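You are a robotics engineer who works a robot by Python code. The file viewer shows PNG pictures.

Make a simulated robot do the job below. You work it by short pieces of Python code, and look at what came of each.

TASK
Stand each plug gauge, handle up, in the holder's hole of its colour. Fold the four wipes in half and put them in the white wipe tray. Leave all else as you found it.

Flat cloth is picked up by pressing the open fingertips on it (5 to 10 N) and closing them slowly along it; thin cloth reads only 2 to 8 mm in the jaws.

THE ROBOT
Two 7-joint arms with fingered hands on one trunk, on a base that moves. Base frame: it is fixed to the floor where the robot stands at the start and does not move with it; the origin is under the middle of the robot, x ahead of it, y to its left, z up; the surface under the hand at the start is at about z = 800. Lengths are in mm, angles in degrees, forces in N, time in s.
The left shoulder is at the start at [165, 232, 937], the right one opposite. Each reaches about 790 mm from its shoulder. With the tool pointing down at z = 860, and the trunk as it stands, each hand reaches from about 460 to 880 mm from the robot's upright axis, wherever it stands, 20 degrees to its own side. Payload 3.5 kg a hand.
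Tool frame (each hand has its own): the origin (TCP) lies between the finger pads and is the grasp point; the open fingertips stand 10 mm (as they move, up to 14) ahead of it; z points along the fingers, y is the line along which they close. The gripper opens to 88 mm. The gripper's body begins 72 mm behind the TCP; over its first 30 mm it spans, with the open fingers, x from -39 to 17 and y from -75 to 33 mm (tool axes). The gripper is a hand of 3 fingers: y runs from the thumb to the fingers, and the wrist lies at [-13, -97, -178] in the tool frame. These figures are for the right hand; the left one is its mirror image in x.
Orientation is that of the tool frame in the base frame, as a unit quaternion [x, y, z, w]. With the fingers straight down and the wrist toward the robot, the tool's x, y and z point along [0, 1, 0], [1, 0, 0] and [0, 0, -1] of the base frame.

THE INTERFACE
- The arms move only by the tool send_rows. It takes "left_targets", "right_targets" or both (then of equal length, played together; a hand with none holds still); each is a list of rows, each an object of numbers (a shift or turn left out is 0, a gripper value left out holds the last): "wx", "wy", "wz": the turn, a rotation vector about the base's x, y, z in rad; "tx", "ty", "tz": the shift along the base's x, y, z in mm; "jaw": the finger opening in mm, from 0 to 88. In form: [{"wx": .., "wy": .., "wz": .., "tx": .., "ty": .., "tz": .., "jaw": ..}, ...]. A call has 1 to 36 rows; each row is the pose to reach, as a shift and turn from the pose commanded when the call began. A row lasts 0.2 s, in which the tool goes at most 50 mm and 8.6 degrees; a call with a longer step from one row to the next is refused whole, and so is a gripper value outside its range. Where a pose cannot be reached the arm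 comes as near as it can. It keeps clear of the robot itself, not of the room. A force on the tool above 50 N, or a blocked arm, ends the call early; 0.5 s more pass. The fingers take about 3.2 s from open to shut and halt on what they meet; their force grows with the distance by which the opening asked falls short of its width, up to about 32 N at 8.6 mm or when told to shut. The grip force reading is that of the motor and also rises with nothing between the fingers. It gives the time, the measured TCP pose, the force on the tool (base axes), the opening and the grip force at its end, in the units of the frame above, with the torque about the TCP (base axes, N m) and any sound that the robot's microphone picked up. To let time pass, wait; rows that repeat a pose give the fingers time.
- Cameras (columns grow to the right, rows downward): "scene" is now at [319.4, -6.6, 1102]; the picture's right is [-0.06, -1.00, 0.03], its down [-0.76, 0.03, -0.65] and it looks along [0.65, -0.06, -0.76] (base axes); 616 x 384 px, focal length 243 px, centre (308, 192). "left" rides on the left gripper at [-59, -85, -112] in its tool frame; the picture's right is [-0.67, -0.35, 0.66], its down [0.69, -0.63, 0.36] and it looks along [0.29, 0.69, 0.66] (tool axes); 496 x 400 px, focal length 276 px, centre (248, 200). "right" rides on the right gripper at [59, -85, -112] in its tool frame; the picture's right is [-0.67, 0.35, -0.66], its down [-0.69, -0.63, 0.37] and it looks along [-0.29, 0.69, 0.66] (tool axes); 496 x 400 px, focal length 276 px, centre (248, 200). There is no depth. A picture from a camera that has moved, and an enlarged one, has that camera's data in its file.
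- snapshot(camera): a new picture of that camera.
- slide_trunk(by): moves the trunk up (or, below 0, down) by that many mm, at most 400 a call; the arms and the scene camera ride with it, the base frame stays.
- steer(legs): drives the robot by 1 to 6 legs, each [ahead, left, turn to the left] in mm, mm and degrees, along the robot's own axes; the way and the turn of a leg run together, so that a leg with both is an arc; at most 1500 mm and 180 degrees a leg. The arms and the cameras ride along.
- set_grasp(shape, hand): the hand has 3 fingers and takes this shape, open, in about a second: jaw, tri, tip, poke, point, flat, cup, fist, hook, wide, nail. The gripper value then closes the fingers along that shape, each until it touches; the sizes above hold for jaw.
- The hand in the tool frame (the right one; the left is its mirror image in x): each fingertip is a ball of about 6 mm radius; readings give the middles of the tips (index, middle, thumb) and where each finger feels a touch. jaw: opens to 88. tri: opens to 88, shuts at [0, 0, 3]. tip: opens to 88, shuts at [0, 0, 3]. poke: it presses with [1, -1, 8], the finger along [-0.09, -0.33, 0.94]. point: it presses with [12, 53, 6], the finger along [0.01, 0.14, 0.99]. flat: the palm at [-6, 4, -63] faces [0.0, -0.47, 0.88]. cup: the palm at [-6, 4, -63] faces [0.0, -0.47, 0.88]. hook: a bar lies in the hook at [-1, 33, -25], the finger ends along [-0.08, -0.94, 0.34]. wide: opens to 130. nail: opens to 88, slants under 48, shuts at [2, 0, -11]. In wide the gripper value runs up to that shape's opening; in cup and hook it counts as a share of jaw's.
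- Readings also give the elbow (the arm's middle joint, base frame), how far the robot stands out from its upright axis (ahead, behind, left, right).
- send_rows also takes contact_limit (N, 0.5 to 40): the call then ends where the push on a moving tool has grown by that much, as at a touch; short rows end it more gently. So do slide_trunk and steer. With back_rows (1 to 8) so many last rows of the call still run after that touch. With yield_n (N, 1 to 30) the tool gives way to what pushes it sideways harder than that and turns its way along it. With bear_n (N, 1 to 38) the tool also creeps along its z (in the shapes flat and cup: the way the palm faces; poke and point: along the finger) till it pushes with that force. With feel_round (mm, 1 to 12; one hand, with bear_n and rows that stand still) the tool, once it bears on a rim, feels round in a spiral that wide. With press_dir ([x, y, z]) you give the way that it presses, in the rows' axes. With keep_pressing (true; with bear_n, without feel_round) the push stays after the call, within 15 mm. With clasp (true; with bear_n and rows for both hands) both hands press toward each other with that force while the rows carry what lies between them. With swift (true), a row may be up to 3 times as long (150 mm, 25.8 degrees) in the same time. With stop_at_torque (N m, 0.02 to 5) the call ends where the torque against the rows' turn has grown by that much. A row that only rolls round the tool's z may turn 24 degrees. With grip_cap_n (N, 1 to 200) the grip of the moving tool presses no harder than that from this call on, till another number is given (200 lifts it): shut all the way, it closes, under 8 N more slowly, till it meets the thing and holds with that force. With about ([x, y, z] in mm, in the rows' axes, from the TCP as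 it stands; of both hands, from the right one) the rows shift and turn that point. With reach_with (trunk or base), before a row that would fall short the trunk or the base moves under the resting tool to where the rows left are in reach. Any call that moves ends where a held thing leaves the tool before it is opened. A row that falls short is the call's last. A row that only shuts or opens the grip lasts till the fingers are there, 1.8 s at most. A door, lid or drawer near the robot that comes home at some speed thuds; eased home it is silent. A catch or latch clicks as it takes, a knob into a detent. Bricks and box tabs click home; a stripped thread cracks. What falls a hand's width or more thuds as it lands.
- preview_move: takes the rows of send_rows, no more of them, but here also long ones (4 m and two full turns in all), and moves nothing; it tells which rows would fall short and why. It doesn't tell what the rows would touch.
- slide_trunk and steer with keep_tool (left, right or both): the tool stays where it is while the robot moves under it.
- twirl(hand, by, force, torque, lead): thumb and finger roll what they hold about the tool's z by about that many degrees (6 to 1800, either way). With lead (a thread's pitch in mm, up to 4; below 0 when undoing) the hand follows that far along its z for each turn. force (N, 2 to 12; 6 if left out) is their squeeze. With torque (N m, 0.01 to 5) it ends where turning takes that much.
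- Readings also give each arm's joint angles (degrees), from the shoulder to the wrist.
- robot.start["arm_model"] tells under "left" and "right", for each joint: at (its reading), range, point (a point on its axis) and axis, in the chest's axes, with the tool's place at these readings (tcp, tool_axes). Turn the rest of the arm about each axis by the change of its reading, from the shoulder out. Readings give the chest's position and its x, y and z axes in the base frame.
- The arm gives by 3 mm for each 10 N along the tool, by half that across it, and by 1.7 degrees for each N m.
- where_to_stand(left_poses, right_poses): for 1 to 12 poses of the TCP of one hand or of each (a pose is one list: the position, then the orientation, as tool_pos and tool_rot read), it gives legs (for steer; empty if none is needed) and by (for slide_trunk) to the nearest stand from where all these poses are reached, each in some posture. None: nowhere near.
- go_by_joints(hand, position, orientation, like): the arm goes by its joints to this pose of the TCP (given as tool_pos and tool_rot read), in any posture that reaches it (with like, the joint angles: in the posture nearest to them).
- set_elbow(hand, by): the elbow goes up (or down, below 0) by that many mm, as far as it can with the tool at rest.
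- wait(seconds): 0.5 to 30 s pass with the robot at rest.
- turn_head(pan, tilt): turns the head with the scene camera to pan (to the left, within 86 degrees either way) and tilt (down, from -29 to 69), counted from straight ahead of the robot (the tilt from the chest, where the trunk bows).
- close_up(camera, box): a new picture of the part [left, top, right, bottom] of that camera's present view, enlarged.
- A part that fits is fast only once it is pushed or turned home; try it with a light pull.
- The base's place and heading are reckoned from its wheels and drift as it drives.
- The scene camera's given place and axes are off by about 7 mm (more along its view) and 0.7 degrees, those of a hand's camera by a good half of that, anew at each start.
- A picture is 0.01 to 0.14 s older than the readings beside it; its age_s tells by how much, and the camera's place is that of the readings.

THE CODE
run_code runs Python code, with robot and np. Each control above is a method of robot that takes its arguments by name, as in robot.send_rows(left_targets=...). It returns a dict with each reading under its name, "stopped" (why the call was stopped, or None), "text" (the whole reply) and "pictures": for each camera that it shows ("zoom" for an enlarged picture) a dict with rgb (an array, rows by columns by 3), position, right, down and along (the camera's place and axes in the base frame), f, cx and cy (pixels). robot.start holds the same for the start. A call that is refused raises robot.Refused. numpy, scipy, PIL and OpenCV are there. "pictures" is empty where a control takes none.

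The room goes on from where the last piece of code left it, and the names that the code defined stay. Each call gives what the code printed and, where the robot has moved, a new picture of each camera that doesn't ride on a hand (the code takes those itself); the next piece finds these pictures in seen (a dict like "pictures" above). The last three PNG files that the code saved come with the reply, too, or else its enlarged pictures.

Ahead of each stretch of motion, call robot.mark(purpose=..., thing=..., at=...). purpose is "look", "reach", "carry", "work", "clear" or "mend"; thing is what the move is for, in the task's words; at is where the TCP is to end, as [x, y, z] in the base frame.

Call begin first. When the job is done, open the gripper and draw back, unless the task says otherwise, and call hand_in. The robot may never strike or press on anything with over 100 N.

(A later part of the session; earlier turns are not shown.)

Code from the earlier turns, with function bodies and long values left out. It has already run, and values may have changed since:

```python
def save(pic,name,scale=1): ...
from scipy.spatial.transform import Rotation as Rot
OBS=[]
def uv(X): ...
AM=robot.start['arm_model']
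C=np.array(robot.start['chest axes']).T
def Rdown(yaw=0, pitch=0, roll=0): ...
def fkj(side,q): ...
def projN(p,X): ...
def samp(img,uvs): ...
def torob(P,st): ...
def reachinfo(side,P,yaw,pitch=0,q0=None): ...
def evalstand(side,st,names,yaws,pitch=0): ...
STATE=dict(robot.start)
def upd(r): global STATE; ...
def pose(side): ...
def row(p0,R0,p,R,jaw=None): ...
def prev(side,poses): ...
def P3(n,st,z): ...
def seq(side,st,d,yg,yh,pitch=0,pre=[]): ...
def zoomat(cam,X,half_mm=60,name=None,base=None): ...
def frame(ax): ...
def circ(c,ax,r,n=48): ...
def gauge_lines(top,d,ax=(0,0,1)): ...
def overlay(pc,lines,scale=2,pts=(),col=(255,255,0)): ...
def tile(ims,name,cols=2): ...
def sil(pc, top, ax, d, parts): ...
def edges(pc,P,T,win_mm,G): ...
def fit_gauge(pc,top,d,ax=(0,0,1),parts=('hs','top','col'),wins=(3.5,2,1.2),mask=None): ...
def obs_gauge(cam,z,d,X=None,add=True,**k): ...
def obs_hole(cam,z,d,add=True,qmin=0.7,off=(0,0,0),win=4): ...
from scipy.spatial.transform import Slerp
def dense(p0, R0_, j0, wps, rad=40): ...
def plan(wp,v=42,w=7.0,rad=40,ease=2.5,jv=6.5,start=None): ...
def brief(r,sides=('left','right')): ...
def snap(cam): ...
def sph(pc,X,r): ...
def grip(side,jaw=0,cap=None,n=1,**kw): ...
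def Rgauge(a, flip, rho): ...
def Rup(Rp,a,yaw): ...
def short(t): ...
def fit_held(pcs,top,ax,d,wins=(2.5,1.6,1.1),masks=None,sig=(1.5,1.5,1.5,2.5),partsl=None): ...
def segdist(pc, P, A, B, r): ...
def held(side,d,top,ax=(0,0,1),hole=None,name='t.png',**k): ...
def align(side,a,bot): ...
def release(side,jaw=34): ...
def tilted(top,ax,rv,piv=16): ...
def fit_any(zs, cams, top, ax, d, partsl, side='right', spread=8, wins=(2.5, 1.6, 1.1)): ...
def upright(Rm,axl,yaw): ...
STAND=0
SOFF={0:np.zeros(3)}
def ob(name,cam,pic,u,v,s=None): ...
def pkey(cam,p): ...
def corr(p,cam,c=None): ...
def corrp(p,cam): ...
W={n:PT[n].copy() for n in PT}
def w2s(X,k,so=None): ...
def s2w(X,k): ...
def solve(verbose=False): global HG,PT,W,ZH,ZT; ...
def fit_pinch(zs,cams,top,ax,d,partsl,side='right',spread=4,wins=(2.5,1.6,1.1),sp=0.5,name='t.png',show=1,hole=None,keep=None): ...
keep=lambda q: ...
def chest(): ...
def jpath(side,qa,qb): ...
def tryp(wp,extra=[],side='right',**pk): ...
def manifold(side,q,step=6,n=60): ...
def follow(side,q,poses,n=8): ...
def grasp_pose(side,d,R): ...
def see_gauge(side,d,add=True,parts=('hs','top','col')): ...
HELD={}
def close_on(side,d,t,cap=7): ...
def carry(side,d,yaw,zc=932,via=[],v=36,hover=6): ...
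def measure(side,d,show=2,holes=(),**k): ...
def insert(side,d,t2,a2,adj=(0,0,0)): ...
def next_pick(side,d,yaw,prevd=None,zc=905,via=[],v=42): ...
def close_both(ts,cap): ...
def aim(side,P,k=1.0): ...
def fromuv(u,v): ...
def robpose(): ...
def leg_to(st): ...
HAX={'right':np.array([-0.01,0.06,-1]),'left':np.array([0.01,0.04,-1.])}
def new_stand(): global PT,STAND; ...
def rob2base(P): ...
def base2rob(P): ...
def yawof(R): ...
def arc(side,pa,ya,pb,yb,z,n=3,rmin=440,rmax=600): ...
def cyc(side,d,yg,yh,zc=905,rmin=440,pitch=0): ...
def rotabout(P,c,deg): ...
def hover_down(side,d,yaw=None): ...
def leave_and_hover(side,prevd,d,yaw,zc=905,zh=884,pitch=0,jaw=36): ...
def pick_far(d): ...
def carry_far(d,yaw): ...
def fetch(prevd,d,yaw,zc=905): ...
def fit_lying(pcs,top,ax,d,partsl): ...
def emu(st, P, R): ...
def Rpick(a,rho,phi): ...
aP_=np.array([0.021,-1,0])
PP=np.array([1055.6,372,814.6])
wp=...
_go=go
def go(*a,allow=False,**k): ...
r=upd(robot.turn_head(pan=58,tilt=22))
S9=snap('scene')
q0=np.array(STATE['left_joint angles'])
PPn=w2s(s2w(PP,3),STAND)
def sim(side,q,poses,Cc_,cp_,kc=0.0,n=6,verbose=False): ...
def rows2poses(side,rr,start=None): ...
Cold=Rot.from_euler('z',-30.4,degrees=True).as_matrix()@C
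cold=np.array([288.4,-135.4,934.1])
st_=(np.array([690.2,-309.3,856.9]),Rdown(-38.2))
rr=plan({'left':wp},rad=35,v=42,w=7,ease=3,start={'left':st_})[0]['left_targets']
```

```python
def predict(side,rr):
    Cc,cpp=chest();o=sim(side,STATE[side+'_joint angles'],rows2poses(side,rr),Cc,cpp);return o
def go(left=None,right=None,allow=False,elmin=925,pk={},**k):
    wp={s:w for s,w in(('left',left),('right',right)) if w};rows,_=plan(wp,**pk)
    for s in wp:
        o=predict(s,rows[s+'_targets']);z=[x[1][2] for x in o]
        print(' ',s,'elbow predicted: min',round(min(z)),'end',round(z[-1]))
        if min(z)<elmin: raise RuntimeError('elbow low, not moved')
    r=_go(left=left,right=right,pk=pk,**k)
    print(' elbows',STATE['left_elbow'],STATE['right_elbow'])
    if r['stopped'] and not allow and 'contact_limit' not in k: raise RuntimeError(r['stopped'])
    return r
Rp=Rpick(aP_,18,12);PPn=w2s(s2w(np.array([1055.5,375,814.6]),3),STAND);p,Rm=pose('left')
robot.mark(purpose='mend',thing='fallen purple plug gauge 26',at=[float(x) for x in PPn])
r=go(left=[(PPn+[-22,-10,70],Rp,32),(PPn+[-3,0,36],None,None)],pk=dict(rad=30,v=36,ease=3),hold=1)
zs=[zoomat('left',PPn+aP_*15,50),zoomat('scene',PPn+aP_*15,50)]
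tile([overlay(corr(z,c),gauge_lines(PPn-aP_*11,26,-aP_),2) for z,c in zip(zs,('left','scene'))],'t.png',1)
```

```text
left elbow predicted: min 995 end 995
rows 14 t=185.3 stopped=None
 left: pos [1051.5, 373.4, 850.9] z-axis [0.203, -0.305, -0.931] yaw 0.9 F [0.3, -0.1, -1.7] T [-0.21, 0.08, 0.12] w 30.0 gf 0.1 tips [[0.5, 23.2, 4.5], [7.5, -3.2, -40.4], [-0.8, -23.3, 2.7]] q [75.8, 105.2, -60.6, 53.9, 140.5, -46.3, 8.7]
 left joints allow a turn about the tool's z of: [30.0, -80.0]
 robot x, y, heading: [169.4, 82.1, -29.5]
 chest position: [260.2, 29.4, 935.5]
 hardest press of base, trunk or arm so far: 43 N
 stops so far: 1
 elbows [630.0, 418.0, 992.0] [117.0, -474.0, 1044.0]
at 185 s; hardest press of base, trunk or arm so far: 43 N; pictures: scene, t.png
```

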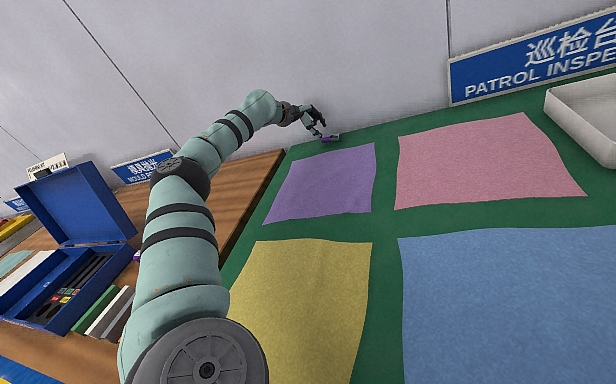

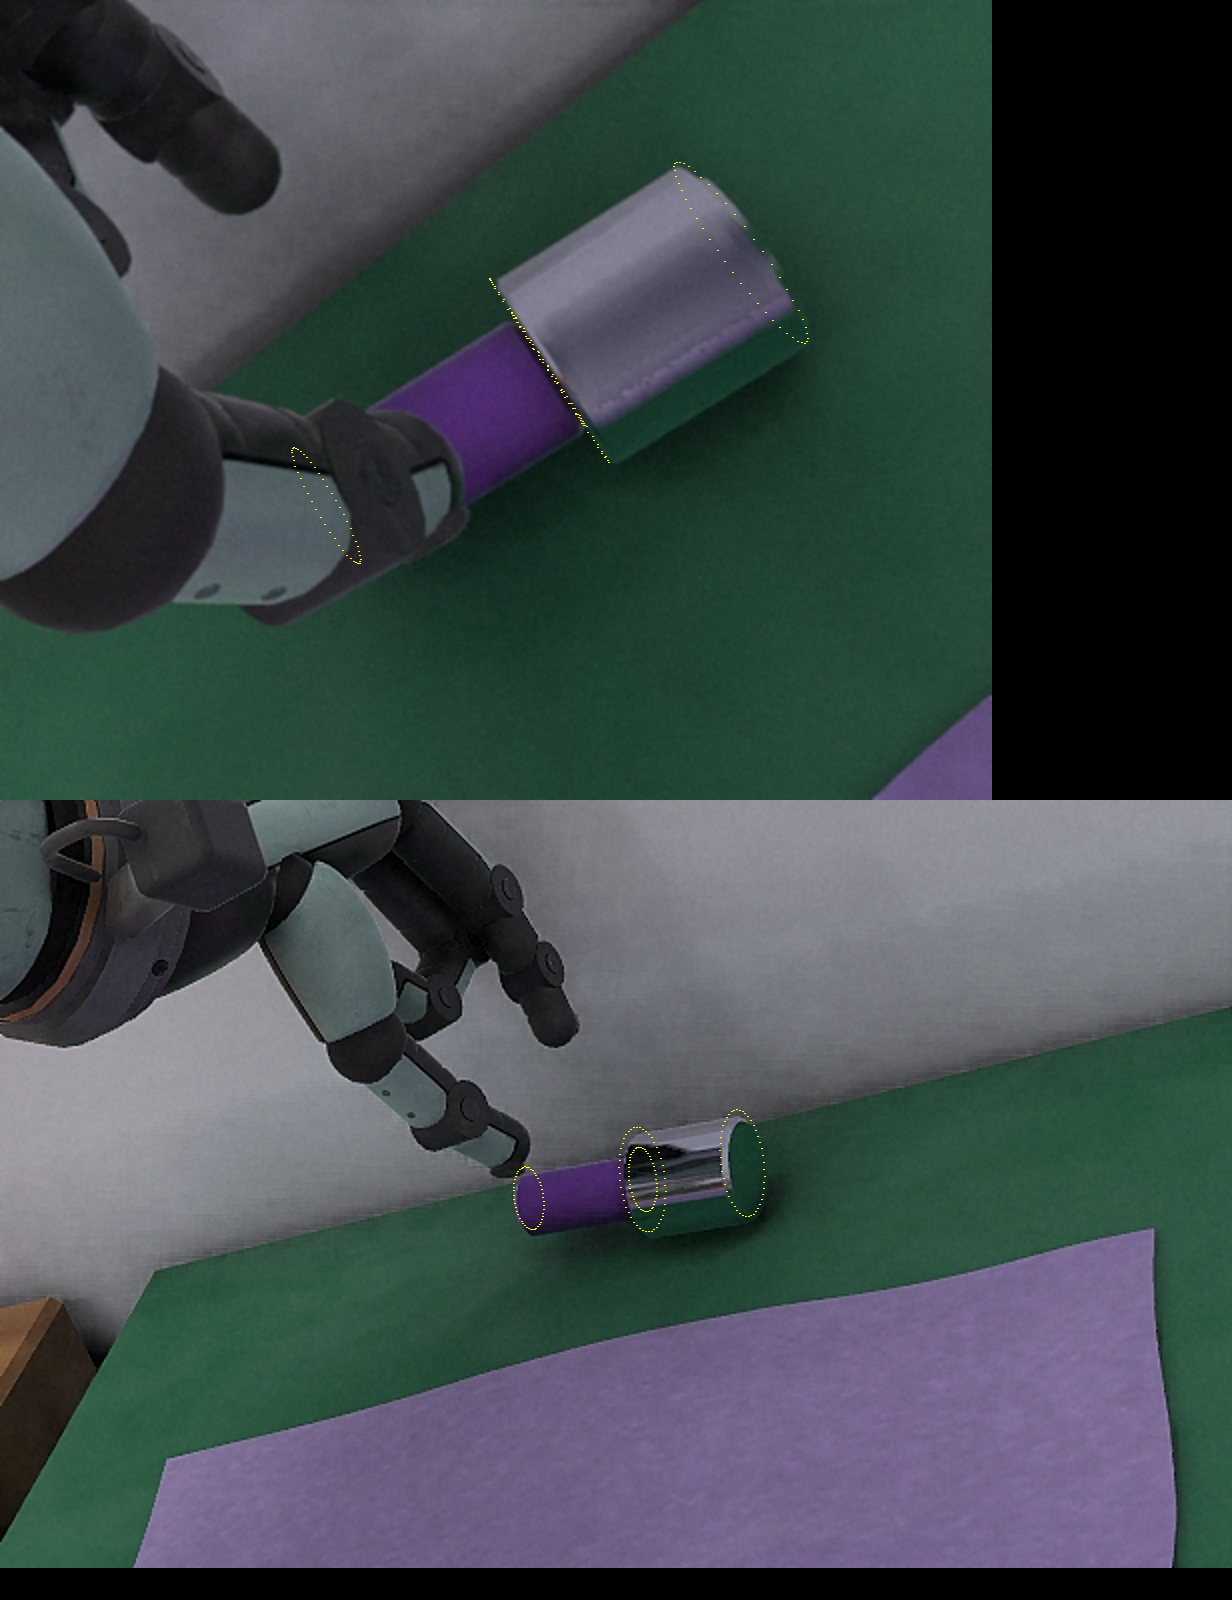

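```python
pcs=[corr(z,c) for z,c in zip(zs,('left','scene'))]
tP,aP,ims=fit_lying(pcs,np.r_[(PPn-aP_*11)[:2],813.6],-aP_,26,[('ss','bot','col'),('hs','ss')])
P=tP-aP*11;mid=np.array([-0.3,-0.5,2.8]);print(P)
r=go(left=[(P-Rp@mid,Rp,30)],pk=dict(v=6,ease=1.5),contact_limit=6)
p,Rm=pose('left');print('P in tool',Rm.T@(P-p))
zs=[zoomat('left',P-aP*15,45),zoomat('scene',P-aP*15,45)]
tile([overlay(corr(z,c),gauge_lines(tP,26,aP),2) for z,c in zip(zs,('left','scene'))],'t.png',1)
```

```text
lying top [1055.2  385.6  812.6] axis [-0.033, 1.0, 0.0] q 0.7241379310344828
[1055.6  374.6  812.6]
  left elbow predicted: min 982 end 982
rows 8 t=187.5 stopped=None
 left: pos [1055.0, 376.2, 816.2] z-axis [0.203, -0.302, -0.931] yaw 1.4 F [-1.2, -0.2, 0.7] T [-0.18, -0.04, 0.12] w 27.4 gf 0.0 tips [[-0.2, 22.2, 4.3], [7.5, -3.2, -40.4], [0.0, -22.4, 3.3]] q [71.1, 103.2, -61.1, 53.4, 143.8, -41.2, 4.1]
 left_touch: [None, None, [5.1, -23.1, 10.4]]
 left joints allow a turn about the tool's z of: [20.0, -80.0]
 robot x, y, heading: [169.4, 82.1, -29.5]
 chest position: [259.8, 29.4, 935.6]
 hardest press of base, trunk or arm so far: 43 N
 stops so far: 1
 elbows [635.0, 416.1, 981.0] [117.0, -474.0, 1044.0]
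P in tool [-0.4 -0.2  3.9]
at 188 s; hardest press of base, trunk or arm so far: 43 N; pictures: scene, t.png
```

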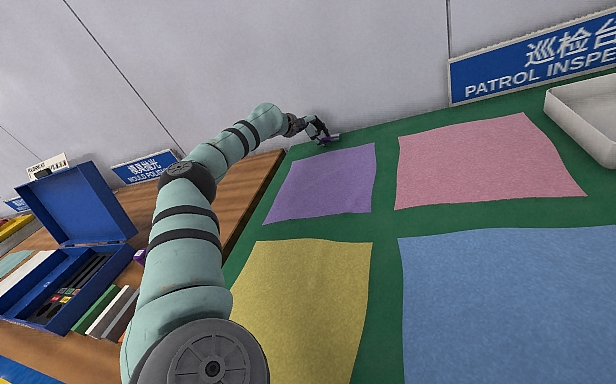

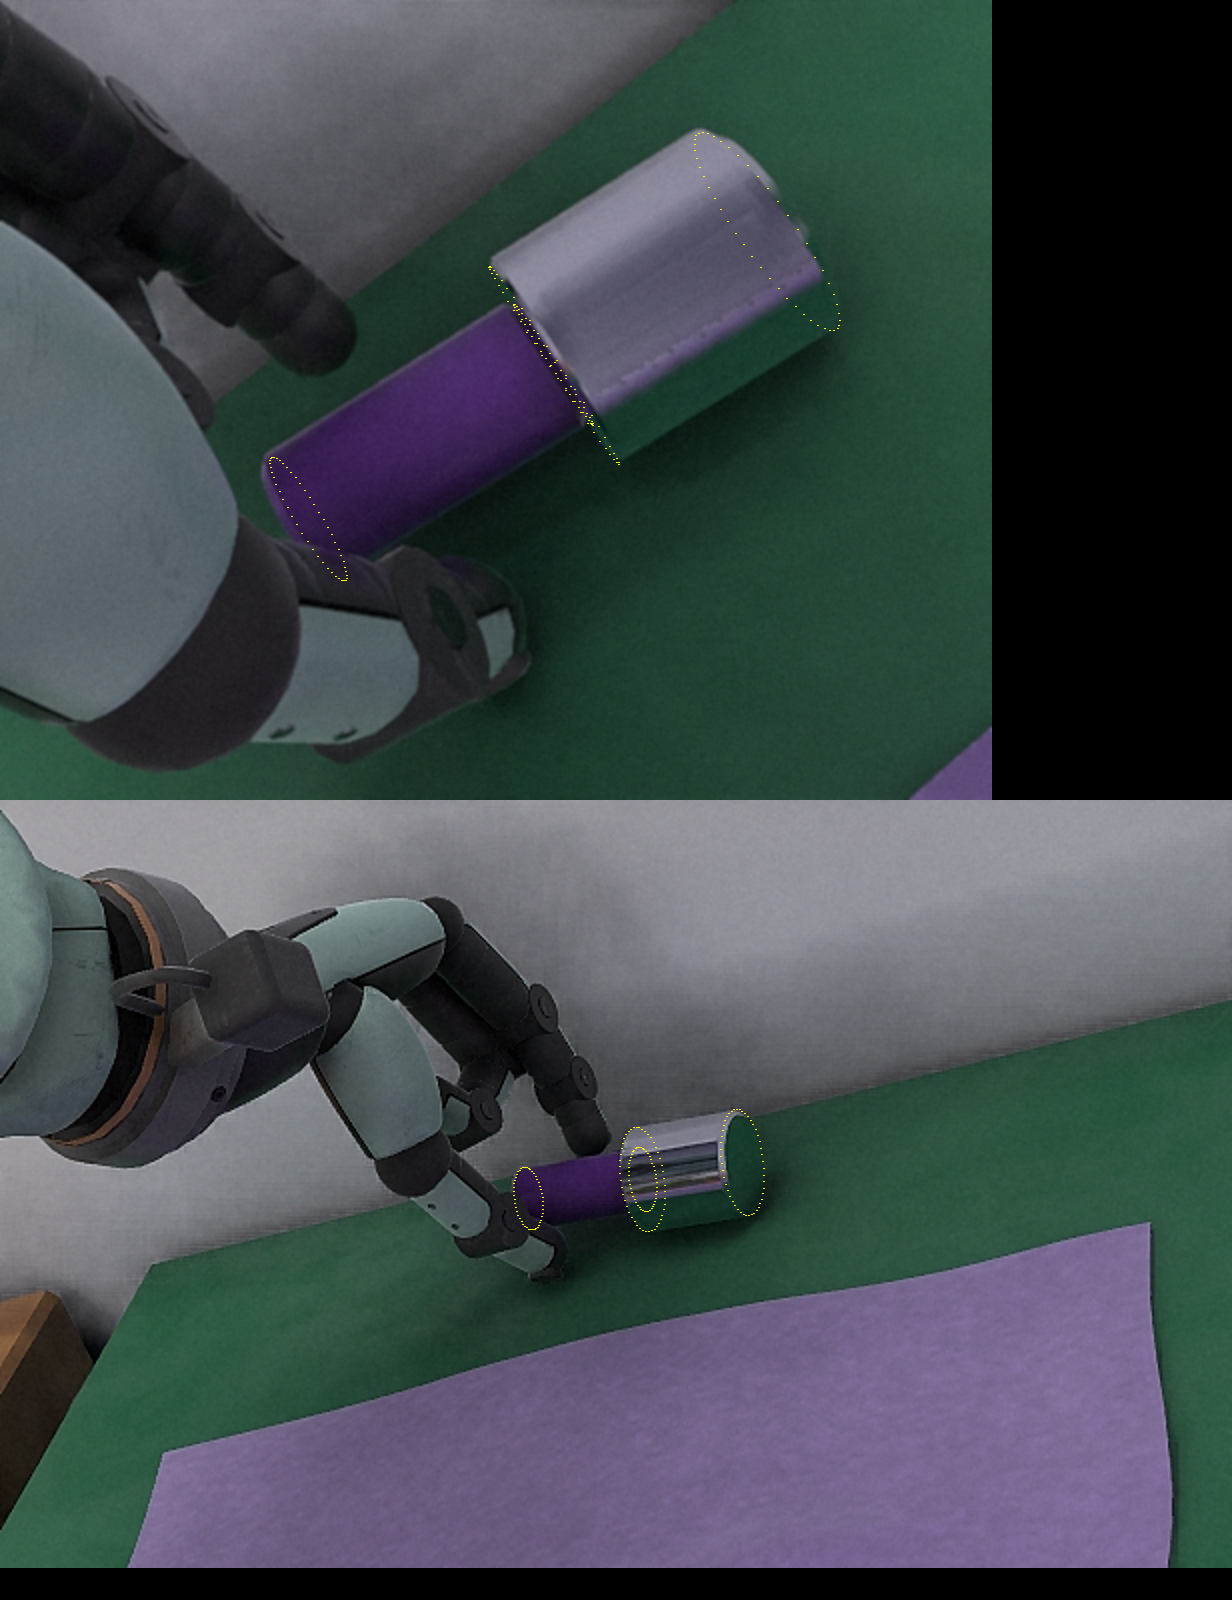

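```python
tP[2]=813.5
r=grip('left',0,5)
tc=r.get('left_touch');p,Rm=pose('left');TOPL=Rm.T@(tP-p);AXL=Rm.T@aP
if tc and tc[0] and tc[2] and tc[0][1]-tc[2][1]>14:
    r=go(left=[(p+[-2,-3,22],None,None)],pk=dict(v=6),hold=2)
p,Rm=pose('left');t_=p+Rm@TOPL;a_=Rm@AXL
zs=[zoomat('left',t_-a_*28,45),zoomat('scene',t_-a_*28,45)]
tile([overlay(corr(z,c),gauge_lines(t_,26,a_),2) for z,c in zip(zs,('left','scene'))],'t.png',1)
```

```text
t=189.0 stopped=None
 left: pos [1055.5, 376.2, 815.0] z-axis [0.203, -0.302, -0.931] yaw 1.4 F [-0.9, -0.3, -1.3] T [-0.2, -0.09, 0.12] w 9.9 gf 5.3 tips [[-1.2, 9.1, 3.8], [7.5, -3.5, -44.2], [0.3, -14.3, 2.0]] q [71.0, 103.3, -61.1, 53.4, 143.9, -41.0, 4.0]
 left_mean force: [-0.94, -0.52, -1.03]
 left_touch: [[-1.1, 6.0, 3.2], None, [0.4, -10.7, 1.7]]
 right_mean force: [-0.07, 1.17, -0.85]
 left joints allow a turn about the tool's z of: [20.0, -80.0]
 robot x, y, heading: [169.4, 82.1, -29.5]
 chest position: [260.3, 29.5, 935.5]
 hardest press of base, trunk or arm so far: 43 N
 stops so far: 1
  left elbow predicted: min 982 end 989
rows 9 t=191.0 stopped=None
 left: pos [1053.7, 373.2, 837.6] z-axis [0.203, -0.302, -0.931] yaw 1.4 F [-1.4, 0.8, -1.3] T [-0.36, 0.04, 0.04] w 11.2 gf 4.7 tips [[-1.2, 8.1, 2.8], [7.7, -3.4, -47.1], [0.5, -15.0, 1.8]] q [73.6, 104.5, -60.2, 54.1, 140.6, -44.1, 8.1]
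 left_mean force: [-1.35, 0.69, -1.39]
 left_touch: [[-0.8, 5.3, 2.7], None, [-0.8, -10.6, 2.1]]
 right_mean force: [-0.07, 1.17, -0.83]
 left joints allow a turn about the tool's z of: [30.0, -80.0]
 robot x, y, heading: [169.4, 82.1, -29.5]
 chest position: [260.4, 29.5, 935.5]
 hardest press of base, trunk or arm so far: 43 N
 stops so far: 1
 elbows [632.0, 417.0, 988.0] [117.0, -474.0, 1044.0]
at 191 s; hardest press of base, trunk or arm so far: 43 N; pictures: scene, t.png
```

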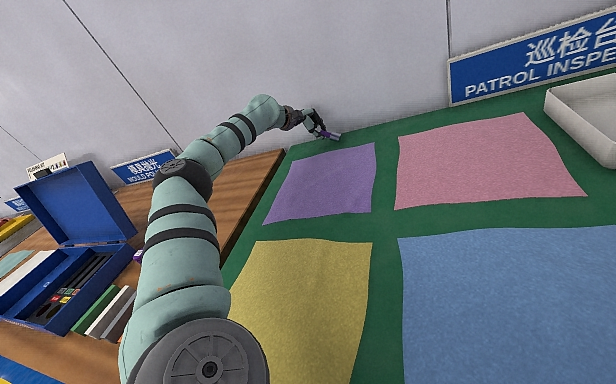

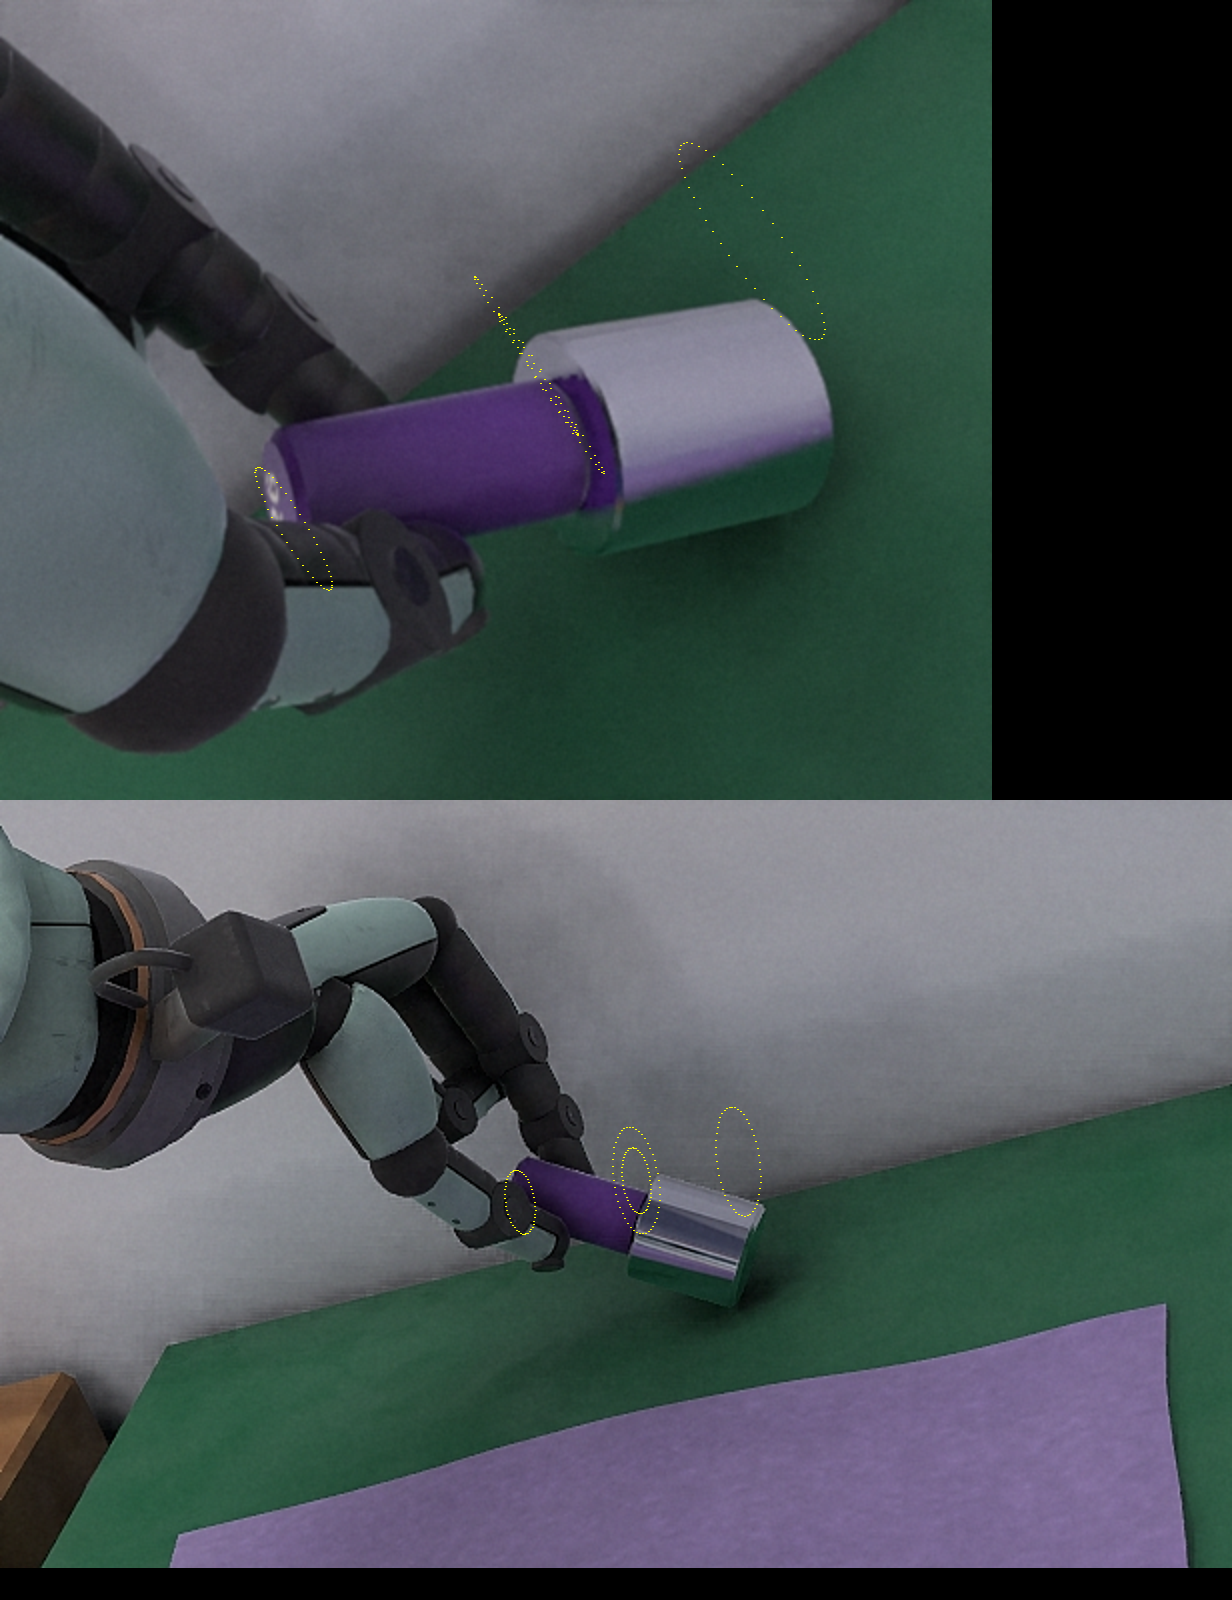

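```python
p,Rm=pose('left');pin=np.array([-0.6,-2.7,2.5]);P0=p+Rm@pin;a=-aP/np.linalg.norm(aP);Rr=51.7;h0=P0[2]-800.6;al0=np.arcsin(h0/Rr);E0=P0+a*Rr*np.cos(al0);E0[2]=800.6
Rf=Rgauge(a,1,0);sl=Slerp([0,1],Rot.from_matrix([Rm,Rf]));wp=[]
for t in np.linspace(0,1,5)[1:]:
    al=al0+(np.radians(88)-al0)*t;R_=sl(t).as_matrix();wp.append((E0-a*Rr*np.cos(al)+[0,0,Rr*np.sin(al)]-R_@pin,R_,None))
print(np.degrees(al0),[w[0] for w in wp])
r=go(left=wp,pk=dict(v=6,w=3,rad=5),hold=2)
p,Rm=pose('left');t_=p+Rm@pin+[0,0,11];a_=np.array([0,0,1.])
zs=[zoomat('left',t_-a_*28,45),zoomat('scene',t_-a_*28,45)]
tile([overlay(corr(z,c),gauge_lines(t_,26,a_),2) for z,c in zip(zs,('left','scene'))],'t.png',1)
```

```text
41.55864596828083 [array([1054.1,  365.3,  844.7]), array([1054.5,  356.2,  850. ]), array([1055. ,  346.2,  853.4]), array([1055.4,  335.6,  854.8])]
  left elbow predicted: min 985 end 985
rows 12 t=193.5 stopped=None
 left: pos [1055.0, 335.9, 854.4] z-axis [0.007, -0.001, -1.0] yaw 1.8 F [-1.0, -0.6, -3.2] T [-0.13, 0.13, 0.07] w 11.2 gf 4.7 tips [[-1.2, 8.1, 2.8], [7.8, -1.9, -47.7], [-1.8, -15.5, 1.4]] q [97.8, 94.6, -66.3, 51.0, 109.0, -72.8, 34.7]
 left_mean force: [-1.0, -0.55, -3.22]
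 left_touch: [[-0.5, 4.6, 3.3], None, [-2.0, -10.2, 2.1]]
 right_mean force: [-0.05, 1.08, -0.56]
 left joints allow a turn about the tool's z of: [30.0, -60.0]
 robot x, y, heading: [169.4, 82.1, -29.5]
 chest position: [260.5, 29.3, 935.6]
 hardest press of base, trunk or arm so far: 43 N
 stops so far: 1
 elbows [669.0, 374.0, 990.0] [117.0, -474.0, 1044.0]
at 194 s; hardest press of base, trunk or arm so far: 43 N; pictures: scene, t.png
```

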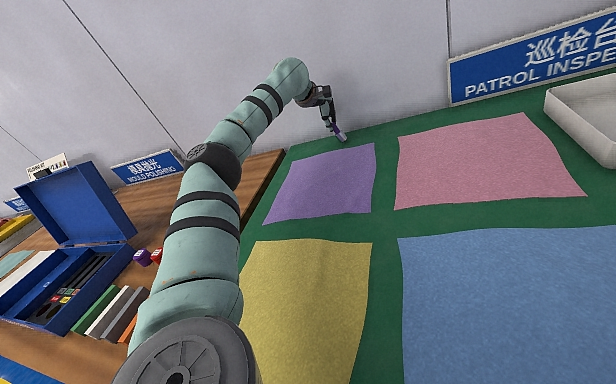

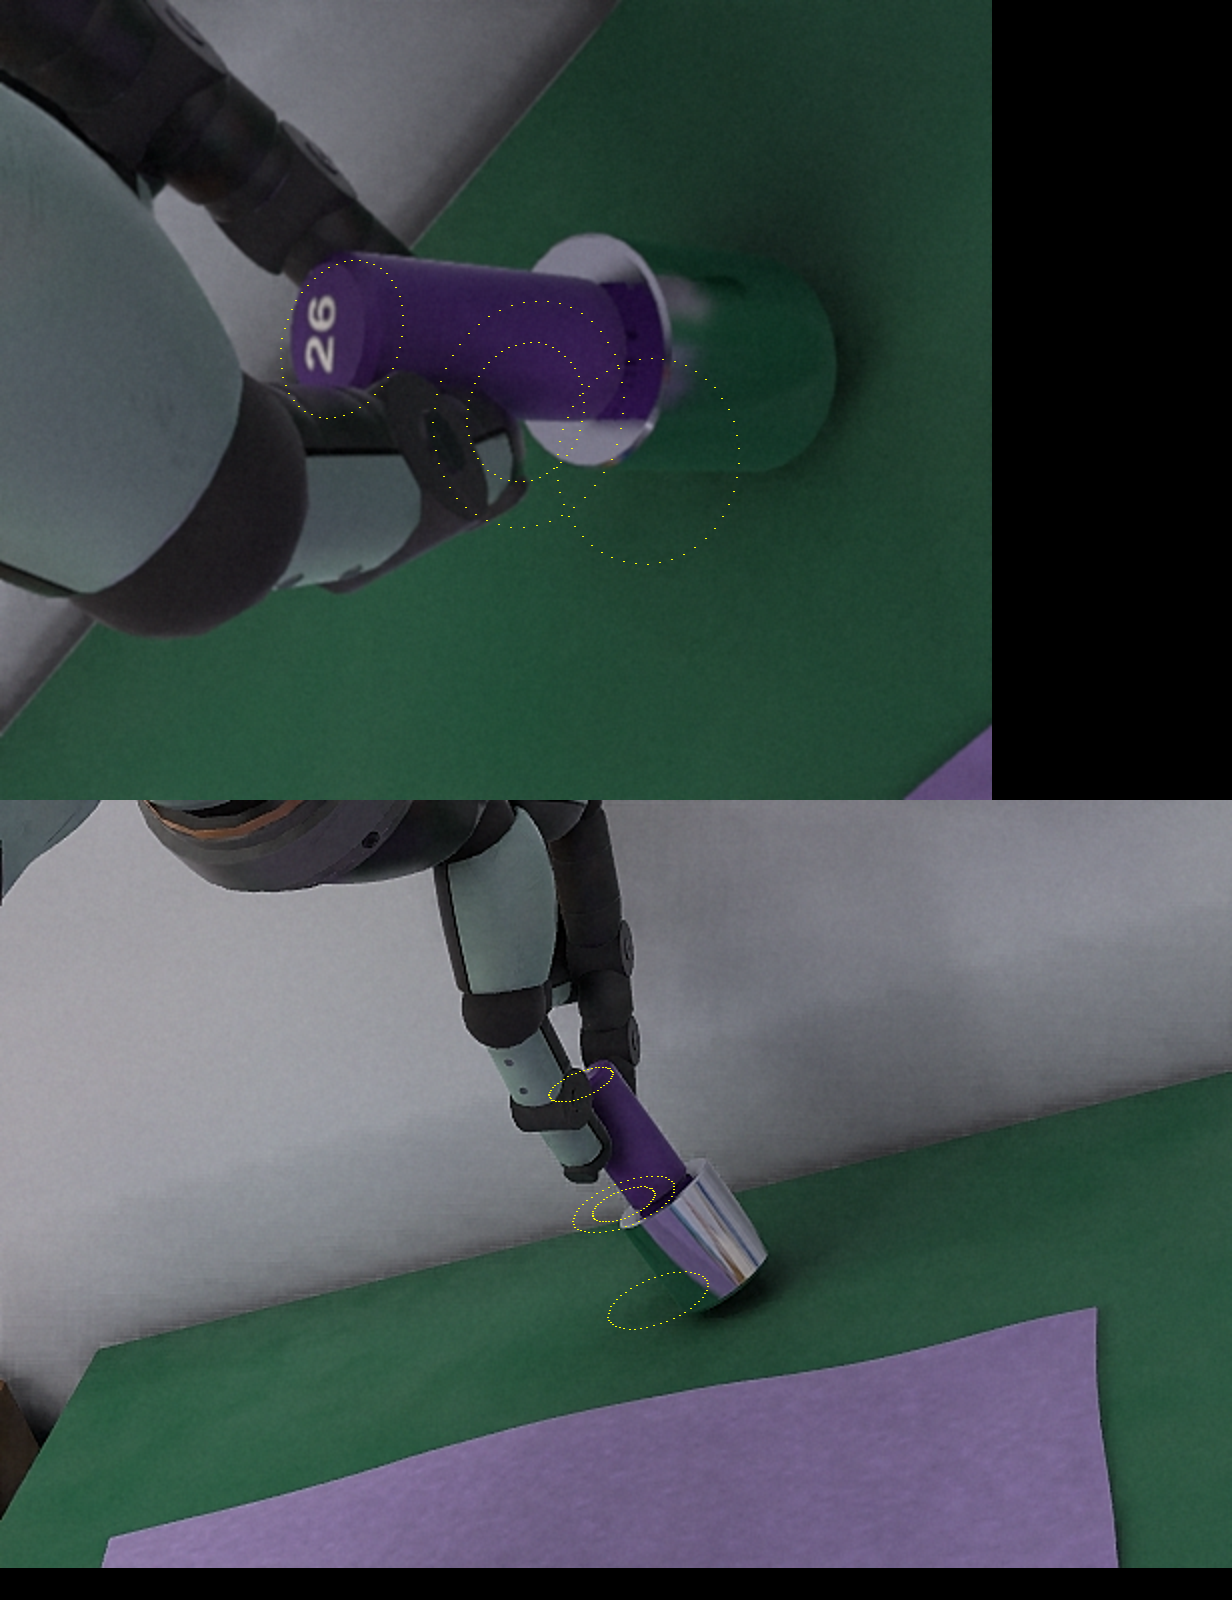

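```python
a0=np.array([0.0,np.sin(np.radians(19)),np.cos(np.radians(19))]);t0=p+Rm@pin+a0*10
zs=[zoomat('left',t0-a0*30,45),zoomat('scene',t0-a0*30,45)]
t2,a2=fit_pinch(zs,('left','scene'),t0,a0,26,[('hs','top','col','ss','bot')]*2,side='left',show=2,sp=2.0,spread=5,wins=(3.5,2,1.2))
HELD['left']=Rm.T@(t2-p);HAX['left']=Rm.T@a2
pp=Rm.T@(t2-p);ax=HAX['left'];print('axis to pinch',(pin-pp)-ax*((pin-pp)@ax),'from top',-(pin-pp)@ax)
```

```text
q 0.67 x [ 1.6 -2.7  0.6  0.6 -2.3] tilt [ 2.3 19.2] in tool [ 0.1 -0.4 -7.5] [0.332, 0.057, -0.942] bottom-hole [289.2 611.8 -22.2]
axis to pinch [ 2.6 -1.8  0.8] from top 9.74488156538903
at 194 s; hardest press of base, trunk or arm so far: 43 N; pictures: t.png
```

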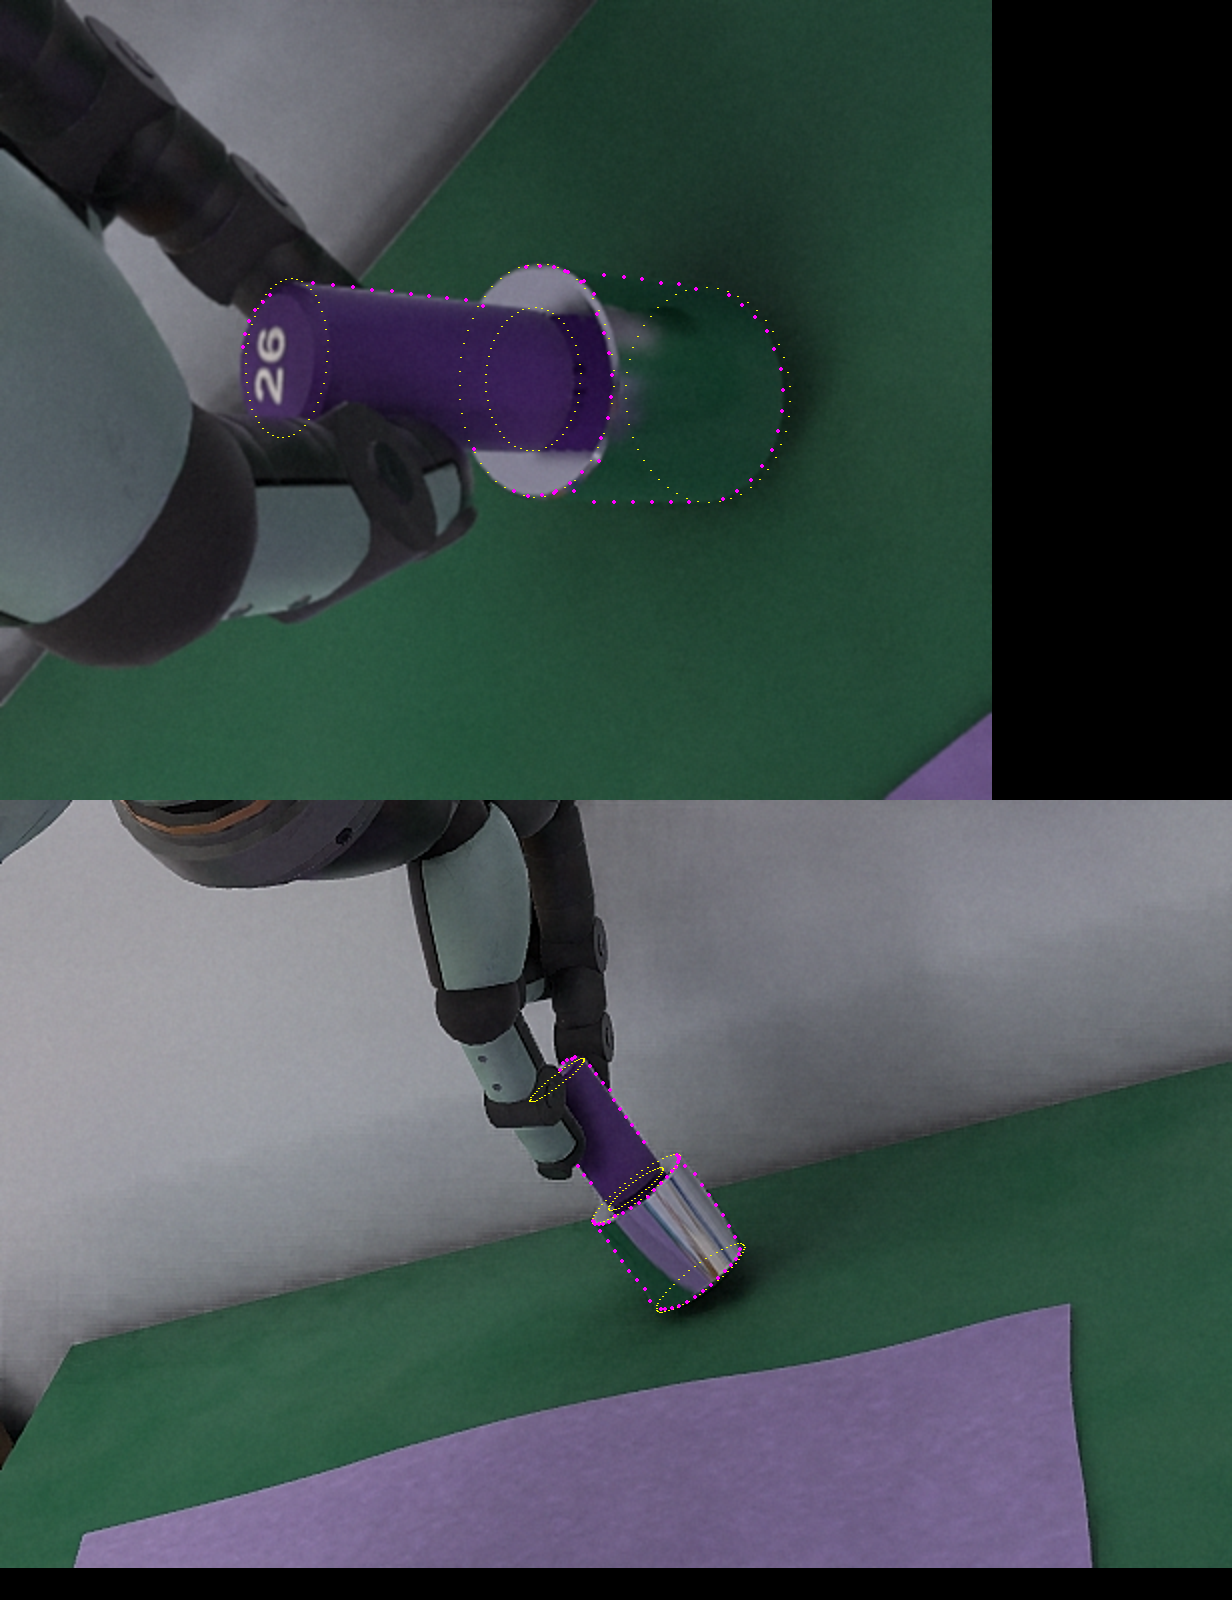

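```python
Ru=upright(Rm,HAX['left'],-12);bot=t2-a2*61;tg=bot+[-22,0,0];tg[2]=812
r=go(left=[(np.r_[(p[:2]+(tg+[0,0,61]-Ru@HELD['left'])[:2])/2,p[2]+9],Slerp([0,1],Rot.from_matrix([Rm,Ru]))(0.4).as_matrix(),None),(tg+[0,0,61]-Ru@HELD['left'],Ru,None)],pk=dict(v=10,w=4,rad=8),hold=2,grip_cap_n=6.5)
p,Rm=pose('left');t0=p+Rm@HELD['left'];a0=Rm@HAX['left']
zs=[zoomat('left',t0-a0*30,45),zoomat('scene',t0-a0*30,45)]
t2,a2=fit_pinch(zs,('left','scene'),t0,a0,26,[('hs','top','col','ss','bot')]*2,side='left',show=1,sp=1.5,spread=5,wins=(3.5,2,1.2))
pp=Rm.T@(t2-p);ax=Rm.T@a2;print('axis to pinch',(pin-pp)-ax*((pin-pp)@ax),'from top',-(pin-pp)@ax)
```

```text
left elbow predicted: min 990 end 1002
rows 11 t=195.8 stopped=None
 left: pos [1031.4, 317.5, 866.3] z-axis [0.116, 0.316, -0.942] yaw -11.9 F [-3.0, -1.1, -0.8] T [-0.07, -0.17, 0.13] w 8.6 gf 6.4 tips [[-0.4, 8.7, 3.7], [7.7, -2.3, -49.3], [0.3, -14.0, 2.2]] q [97.3, 101.1, -67.0, 72.6, 93.9, -72.5, 34.7]
 left_mean force: [-2.99, -1.37, -0.66]
 left_touch: [[-2.5, 4.9, 2.9], None, [-1.1, -10.5, 1.4]]
 right_mean force: [-0.09, 1.01, -0.65]
 left joints allow a turn about the tool's z of: [50.0, -100.0]
 robot x, y, heading: [169.4, 82.1, -29.5]
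 chest position: [260.5, 29.2, 935.6]
 hardest press of base, trunk or arm so far: 43 N
 stops so far: 1
 elbows [647.0, 397.0, 1002.0] [117.0, -474.0, 1044.0]
q 0.63 x [-0.9 -1.   0.5  3.8 -4. ] tilt [4.3 3.7] in tool [ 0.3 -0.1 -7.8] [0.404, 0.111, -0.908] bottom-hole [262.8 607.7 -13.6]
axis to pinch [ 3.2 -1.5  1.2] from top 10.012766457500183
at 196 s; hardest press of base, trunk or arm so far: 43 N; pictures: scene, t.png
```

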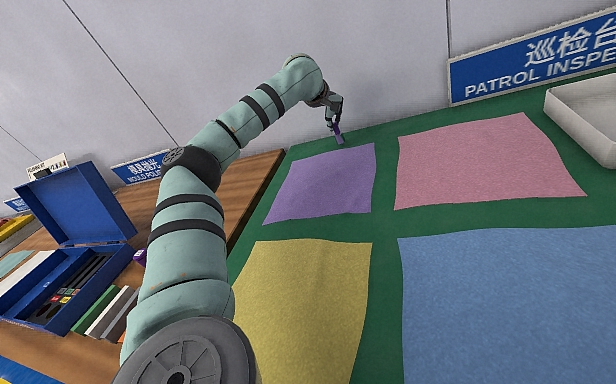

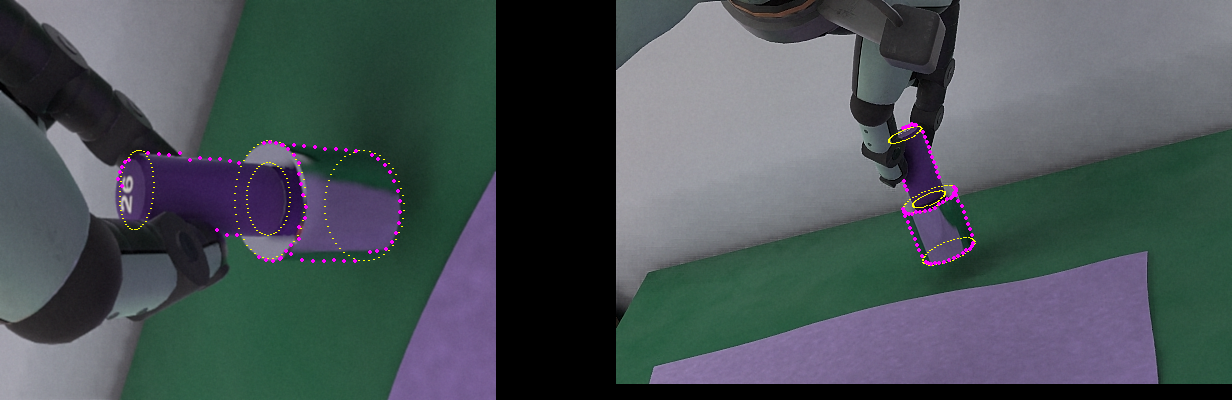

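```python
bot=t2-a2*61;a_use=a2*0.8+np.array([0,0,0.2]);a_use/=np.linalg.norm(a_use);Rn,off=align('left',a_use,bot)
robot.mark(purpose='mend',thing='purple plug gauge 26, stood up to grip it anew',at=[float(x) for x in np.r_[bot[:2],800.6]+off])
r=go(left=[(np.r_[bot[:2]+[3,0],806]+off,Rn,None),(np.r_[bot[:2]+[3,0],799.8]+off,None,None)],pk=dict(v=4,w=2.5,rad=1.5,ease=1.5),contact_limit=6)
p,Rm=pose('left');b0=p-off;print(b0)
t0=b0+[0,0,61];a0=np.array([0,0,1.])
zs=[zoomat('left',t0-a0*30,45),zoomat('scene',t0-a0*30,45)]
t2,a2=fit_pinch(zs,('left','scene'),t0,a0,26,[('hs','top','col','ss','bot')]*2,side='left',show=1,sp=1.5,spread=3,wins=(3,2,1.2));print(t2)
```

```text
left elbow predicted: min 1000 end 1000
rows 5 t=197.1 stopped=None
 left: pos [1031.3, 314.8, 853.9] z-axis [0.176, 0.361, -0.916] yaw -12.2 F [-2.0, -1.6, 0.7] T [-0.01, -0.03, 0.23] w 8.6 gf 6.6 tips [[-0.4, 8.7, 3.7], [7.7, -2.3, -49.3], [0.3, -14.0, 2.2]] q [94.6, 102.7, -68.0, 78.5, 85.8, -68.0, 40.3]
 left_touch: [[-1.6, 5.1, 3.1], None, [-1.0, -10.4, 1.8]]
 left joints allow a turn about the tool's z of: [60.0, -110.0]
 robot x, y, heading: [169.4, 82.1, -29.5]
 chest position: [260.3, 29.2, 935.7]
 hardest press of base, trunk or arm so far: 43 N
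 stops so far: 1
 elbows [642.0, 404.0, 1001.0] [117.0, -474.0, 1045.0]
[1029.   311.5  800.2]
q 0.47 x [-0.1  0.5  0.7  1.9 -0.3] tilt [0.3 1.9] in tool [ 0.6 -0.9 -8.6] [0.418, 0.103, -0.902] bottom-hole [265.7 606.7 -25.7]
[1029.   312.5  861.9]
at 197 s; hardest press of base, trunk or arm so far: 43 N; pictures: scene, t.png
```

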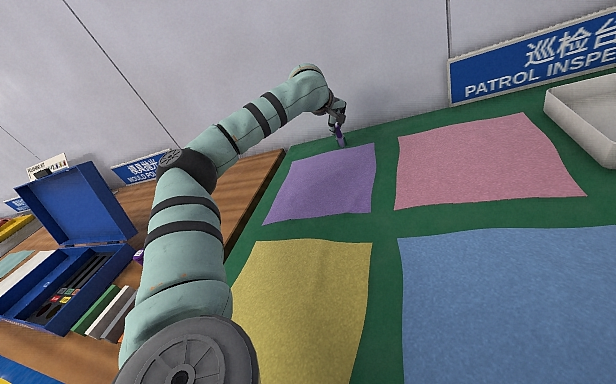

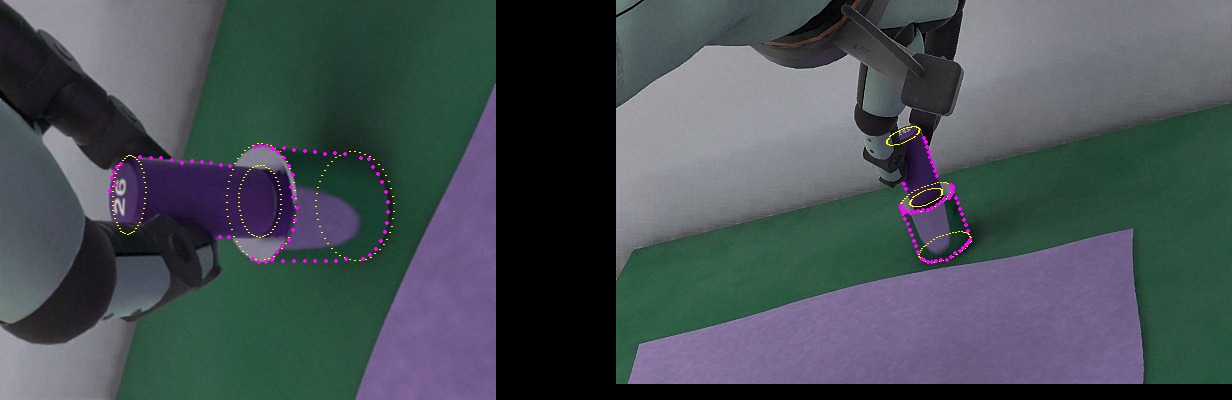

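```python
release('left',36)
OBS[:]=[(('gold26',)+o[1:]) if o[0]=='g26' else o for o in OBS];W['gold26']=W.pop('g26')
PT['g26']=np.r_[t2[:2],ZT+HG];W['g26']=s2w(PT['g26'],STAND)
t,q,im=see_gauge('left',26,add=False,parts=('hs','top','col'));print(q)
if q>0.55 and np.linalg.norm(t-PT['g26'])<3: PT['g26']=t
Rg=Rdown(-5);tgt=grasp_pose('left',26,Rg)
r=go(left=[(tgt,Rg,32)],pk=dict(v=8,w=6),hold=1)
t,q,im2=see_gauge('left',26,add=False);tile([im,im2],'t.png')
```

```text
seen g 26 [1027.7  310.9  862.6] dev [-1.3 -1.6  0. ] q 0.85 in tool [ -0.1  -1.8 -10.5]
0.8478260869565217
  left elbow predicted: min 997 end 997
rows 8 t=200.4 stopped=None
 left: pos [1027.7, 311.6, 849.8] z-axis [-0.003, 0.003, -1.0] yaw -4.9 F [-1.9, 0.5, 0.0] T [-0.22, -0.1, -0.01] w 32.3 gf 0.0 tips [[-0.2, 22.1, 2.9], [8.3, -3.1, -39.3], [0.4, -23.0, 1.8]] q [94.1, 100.4, -65.3, 64.0, 111.4, -70.6, 34.8]
 left joints allow a turn about the tool's z of: [40.0, -90.0]
 robot x, y, heading: [169.4, 82.1, -29.5]
 chest position: [260.2, 29.3, 935.7]
 hardest press of base, trunk or arm so far: 43 N
 stops so far: 1
 elbows [650.0, 396.0, 997.0] [117.0, -474.0, 1044.0]
seen g 26 [1028.6  311.1  862.6] dev [0.9 0.2 0. ] q 0.72 in tool [ -0.4   0.9 -12.8]
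at 200 s; hardest press of base, trunk or arm so far: 43 N; pictures: scene, t.png
```

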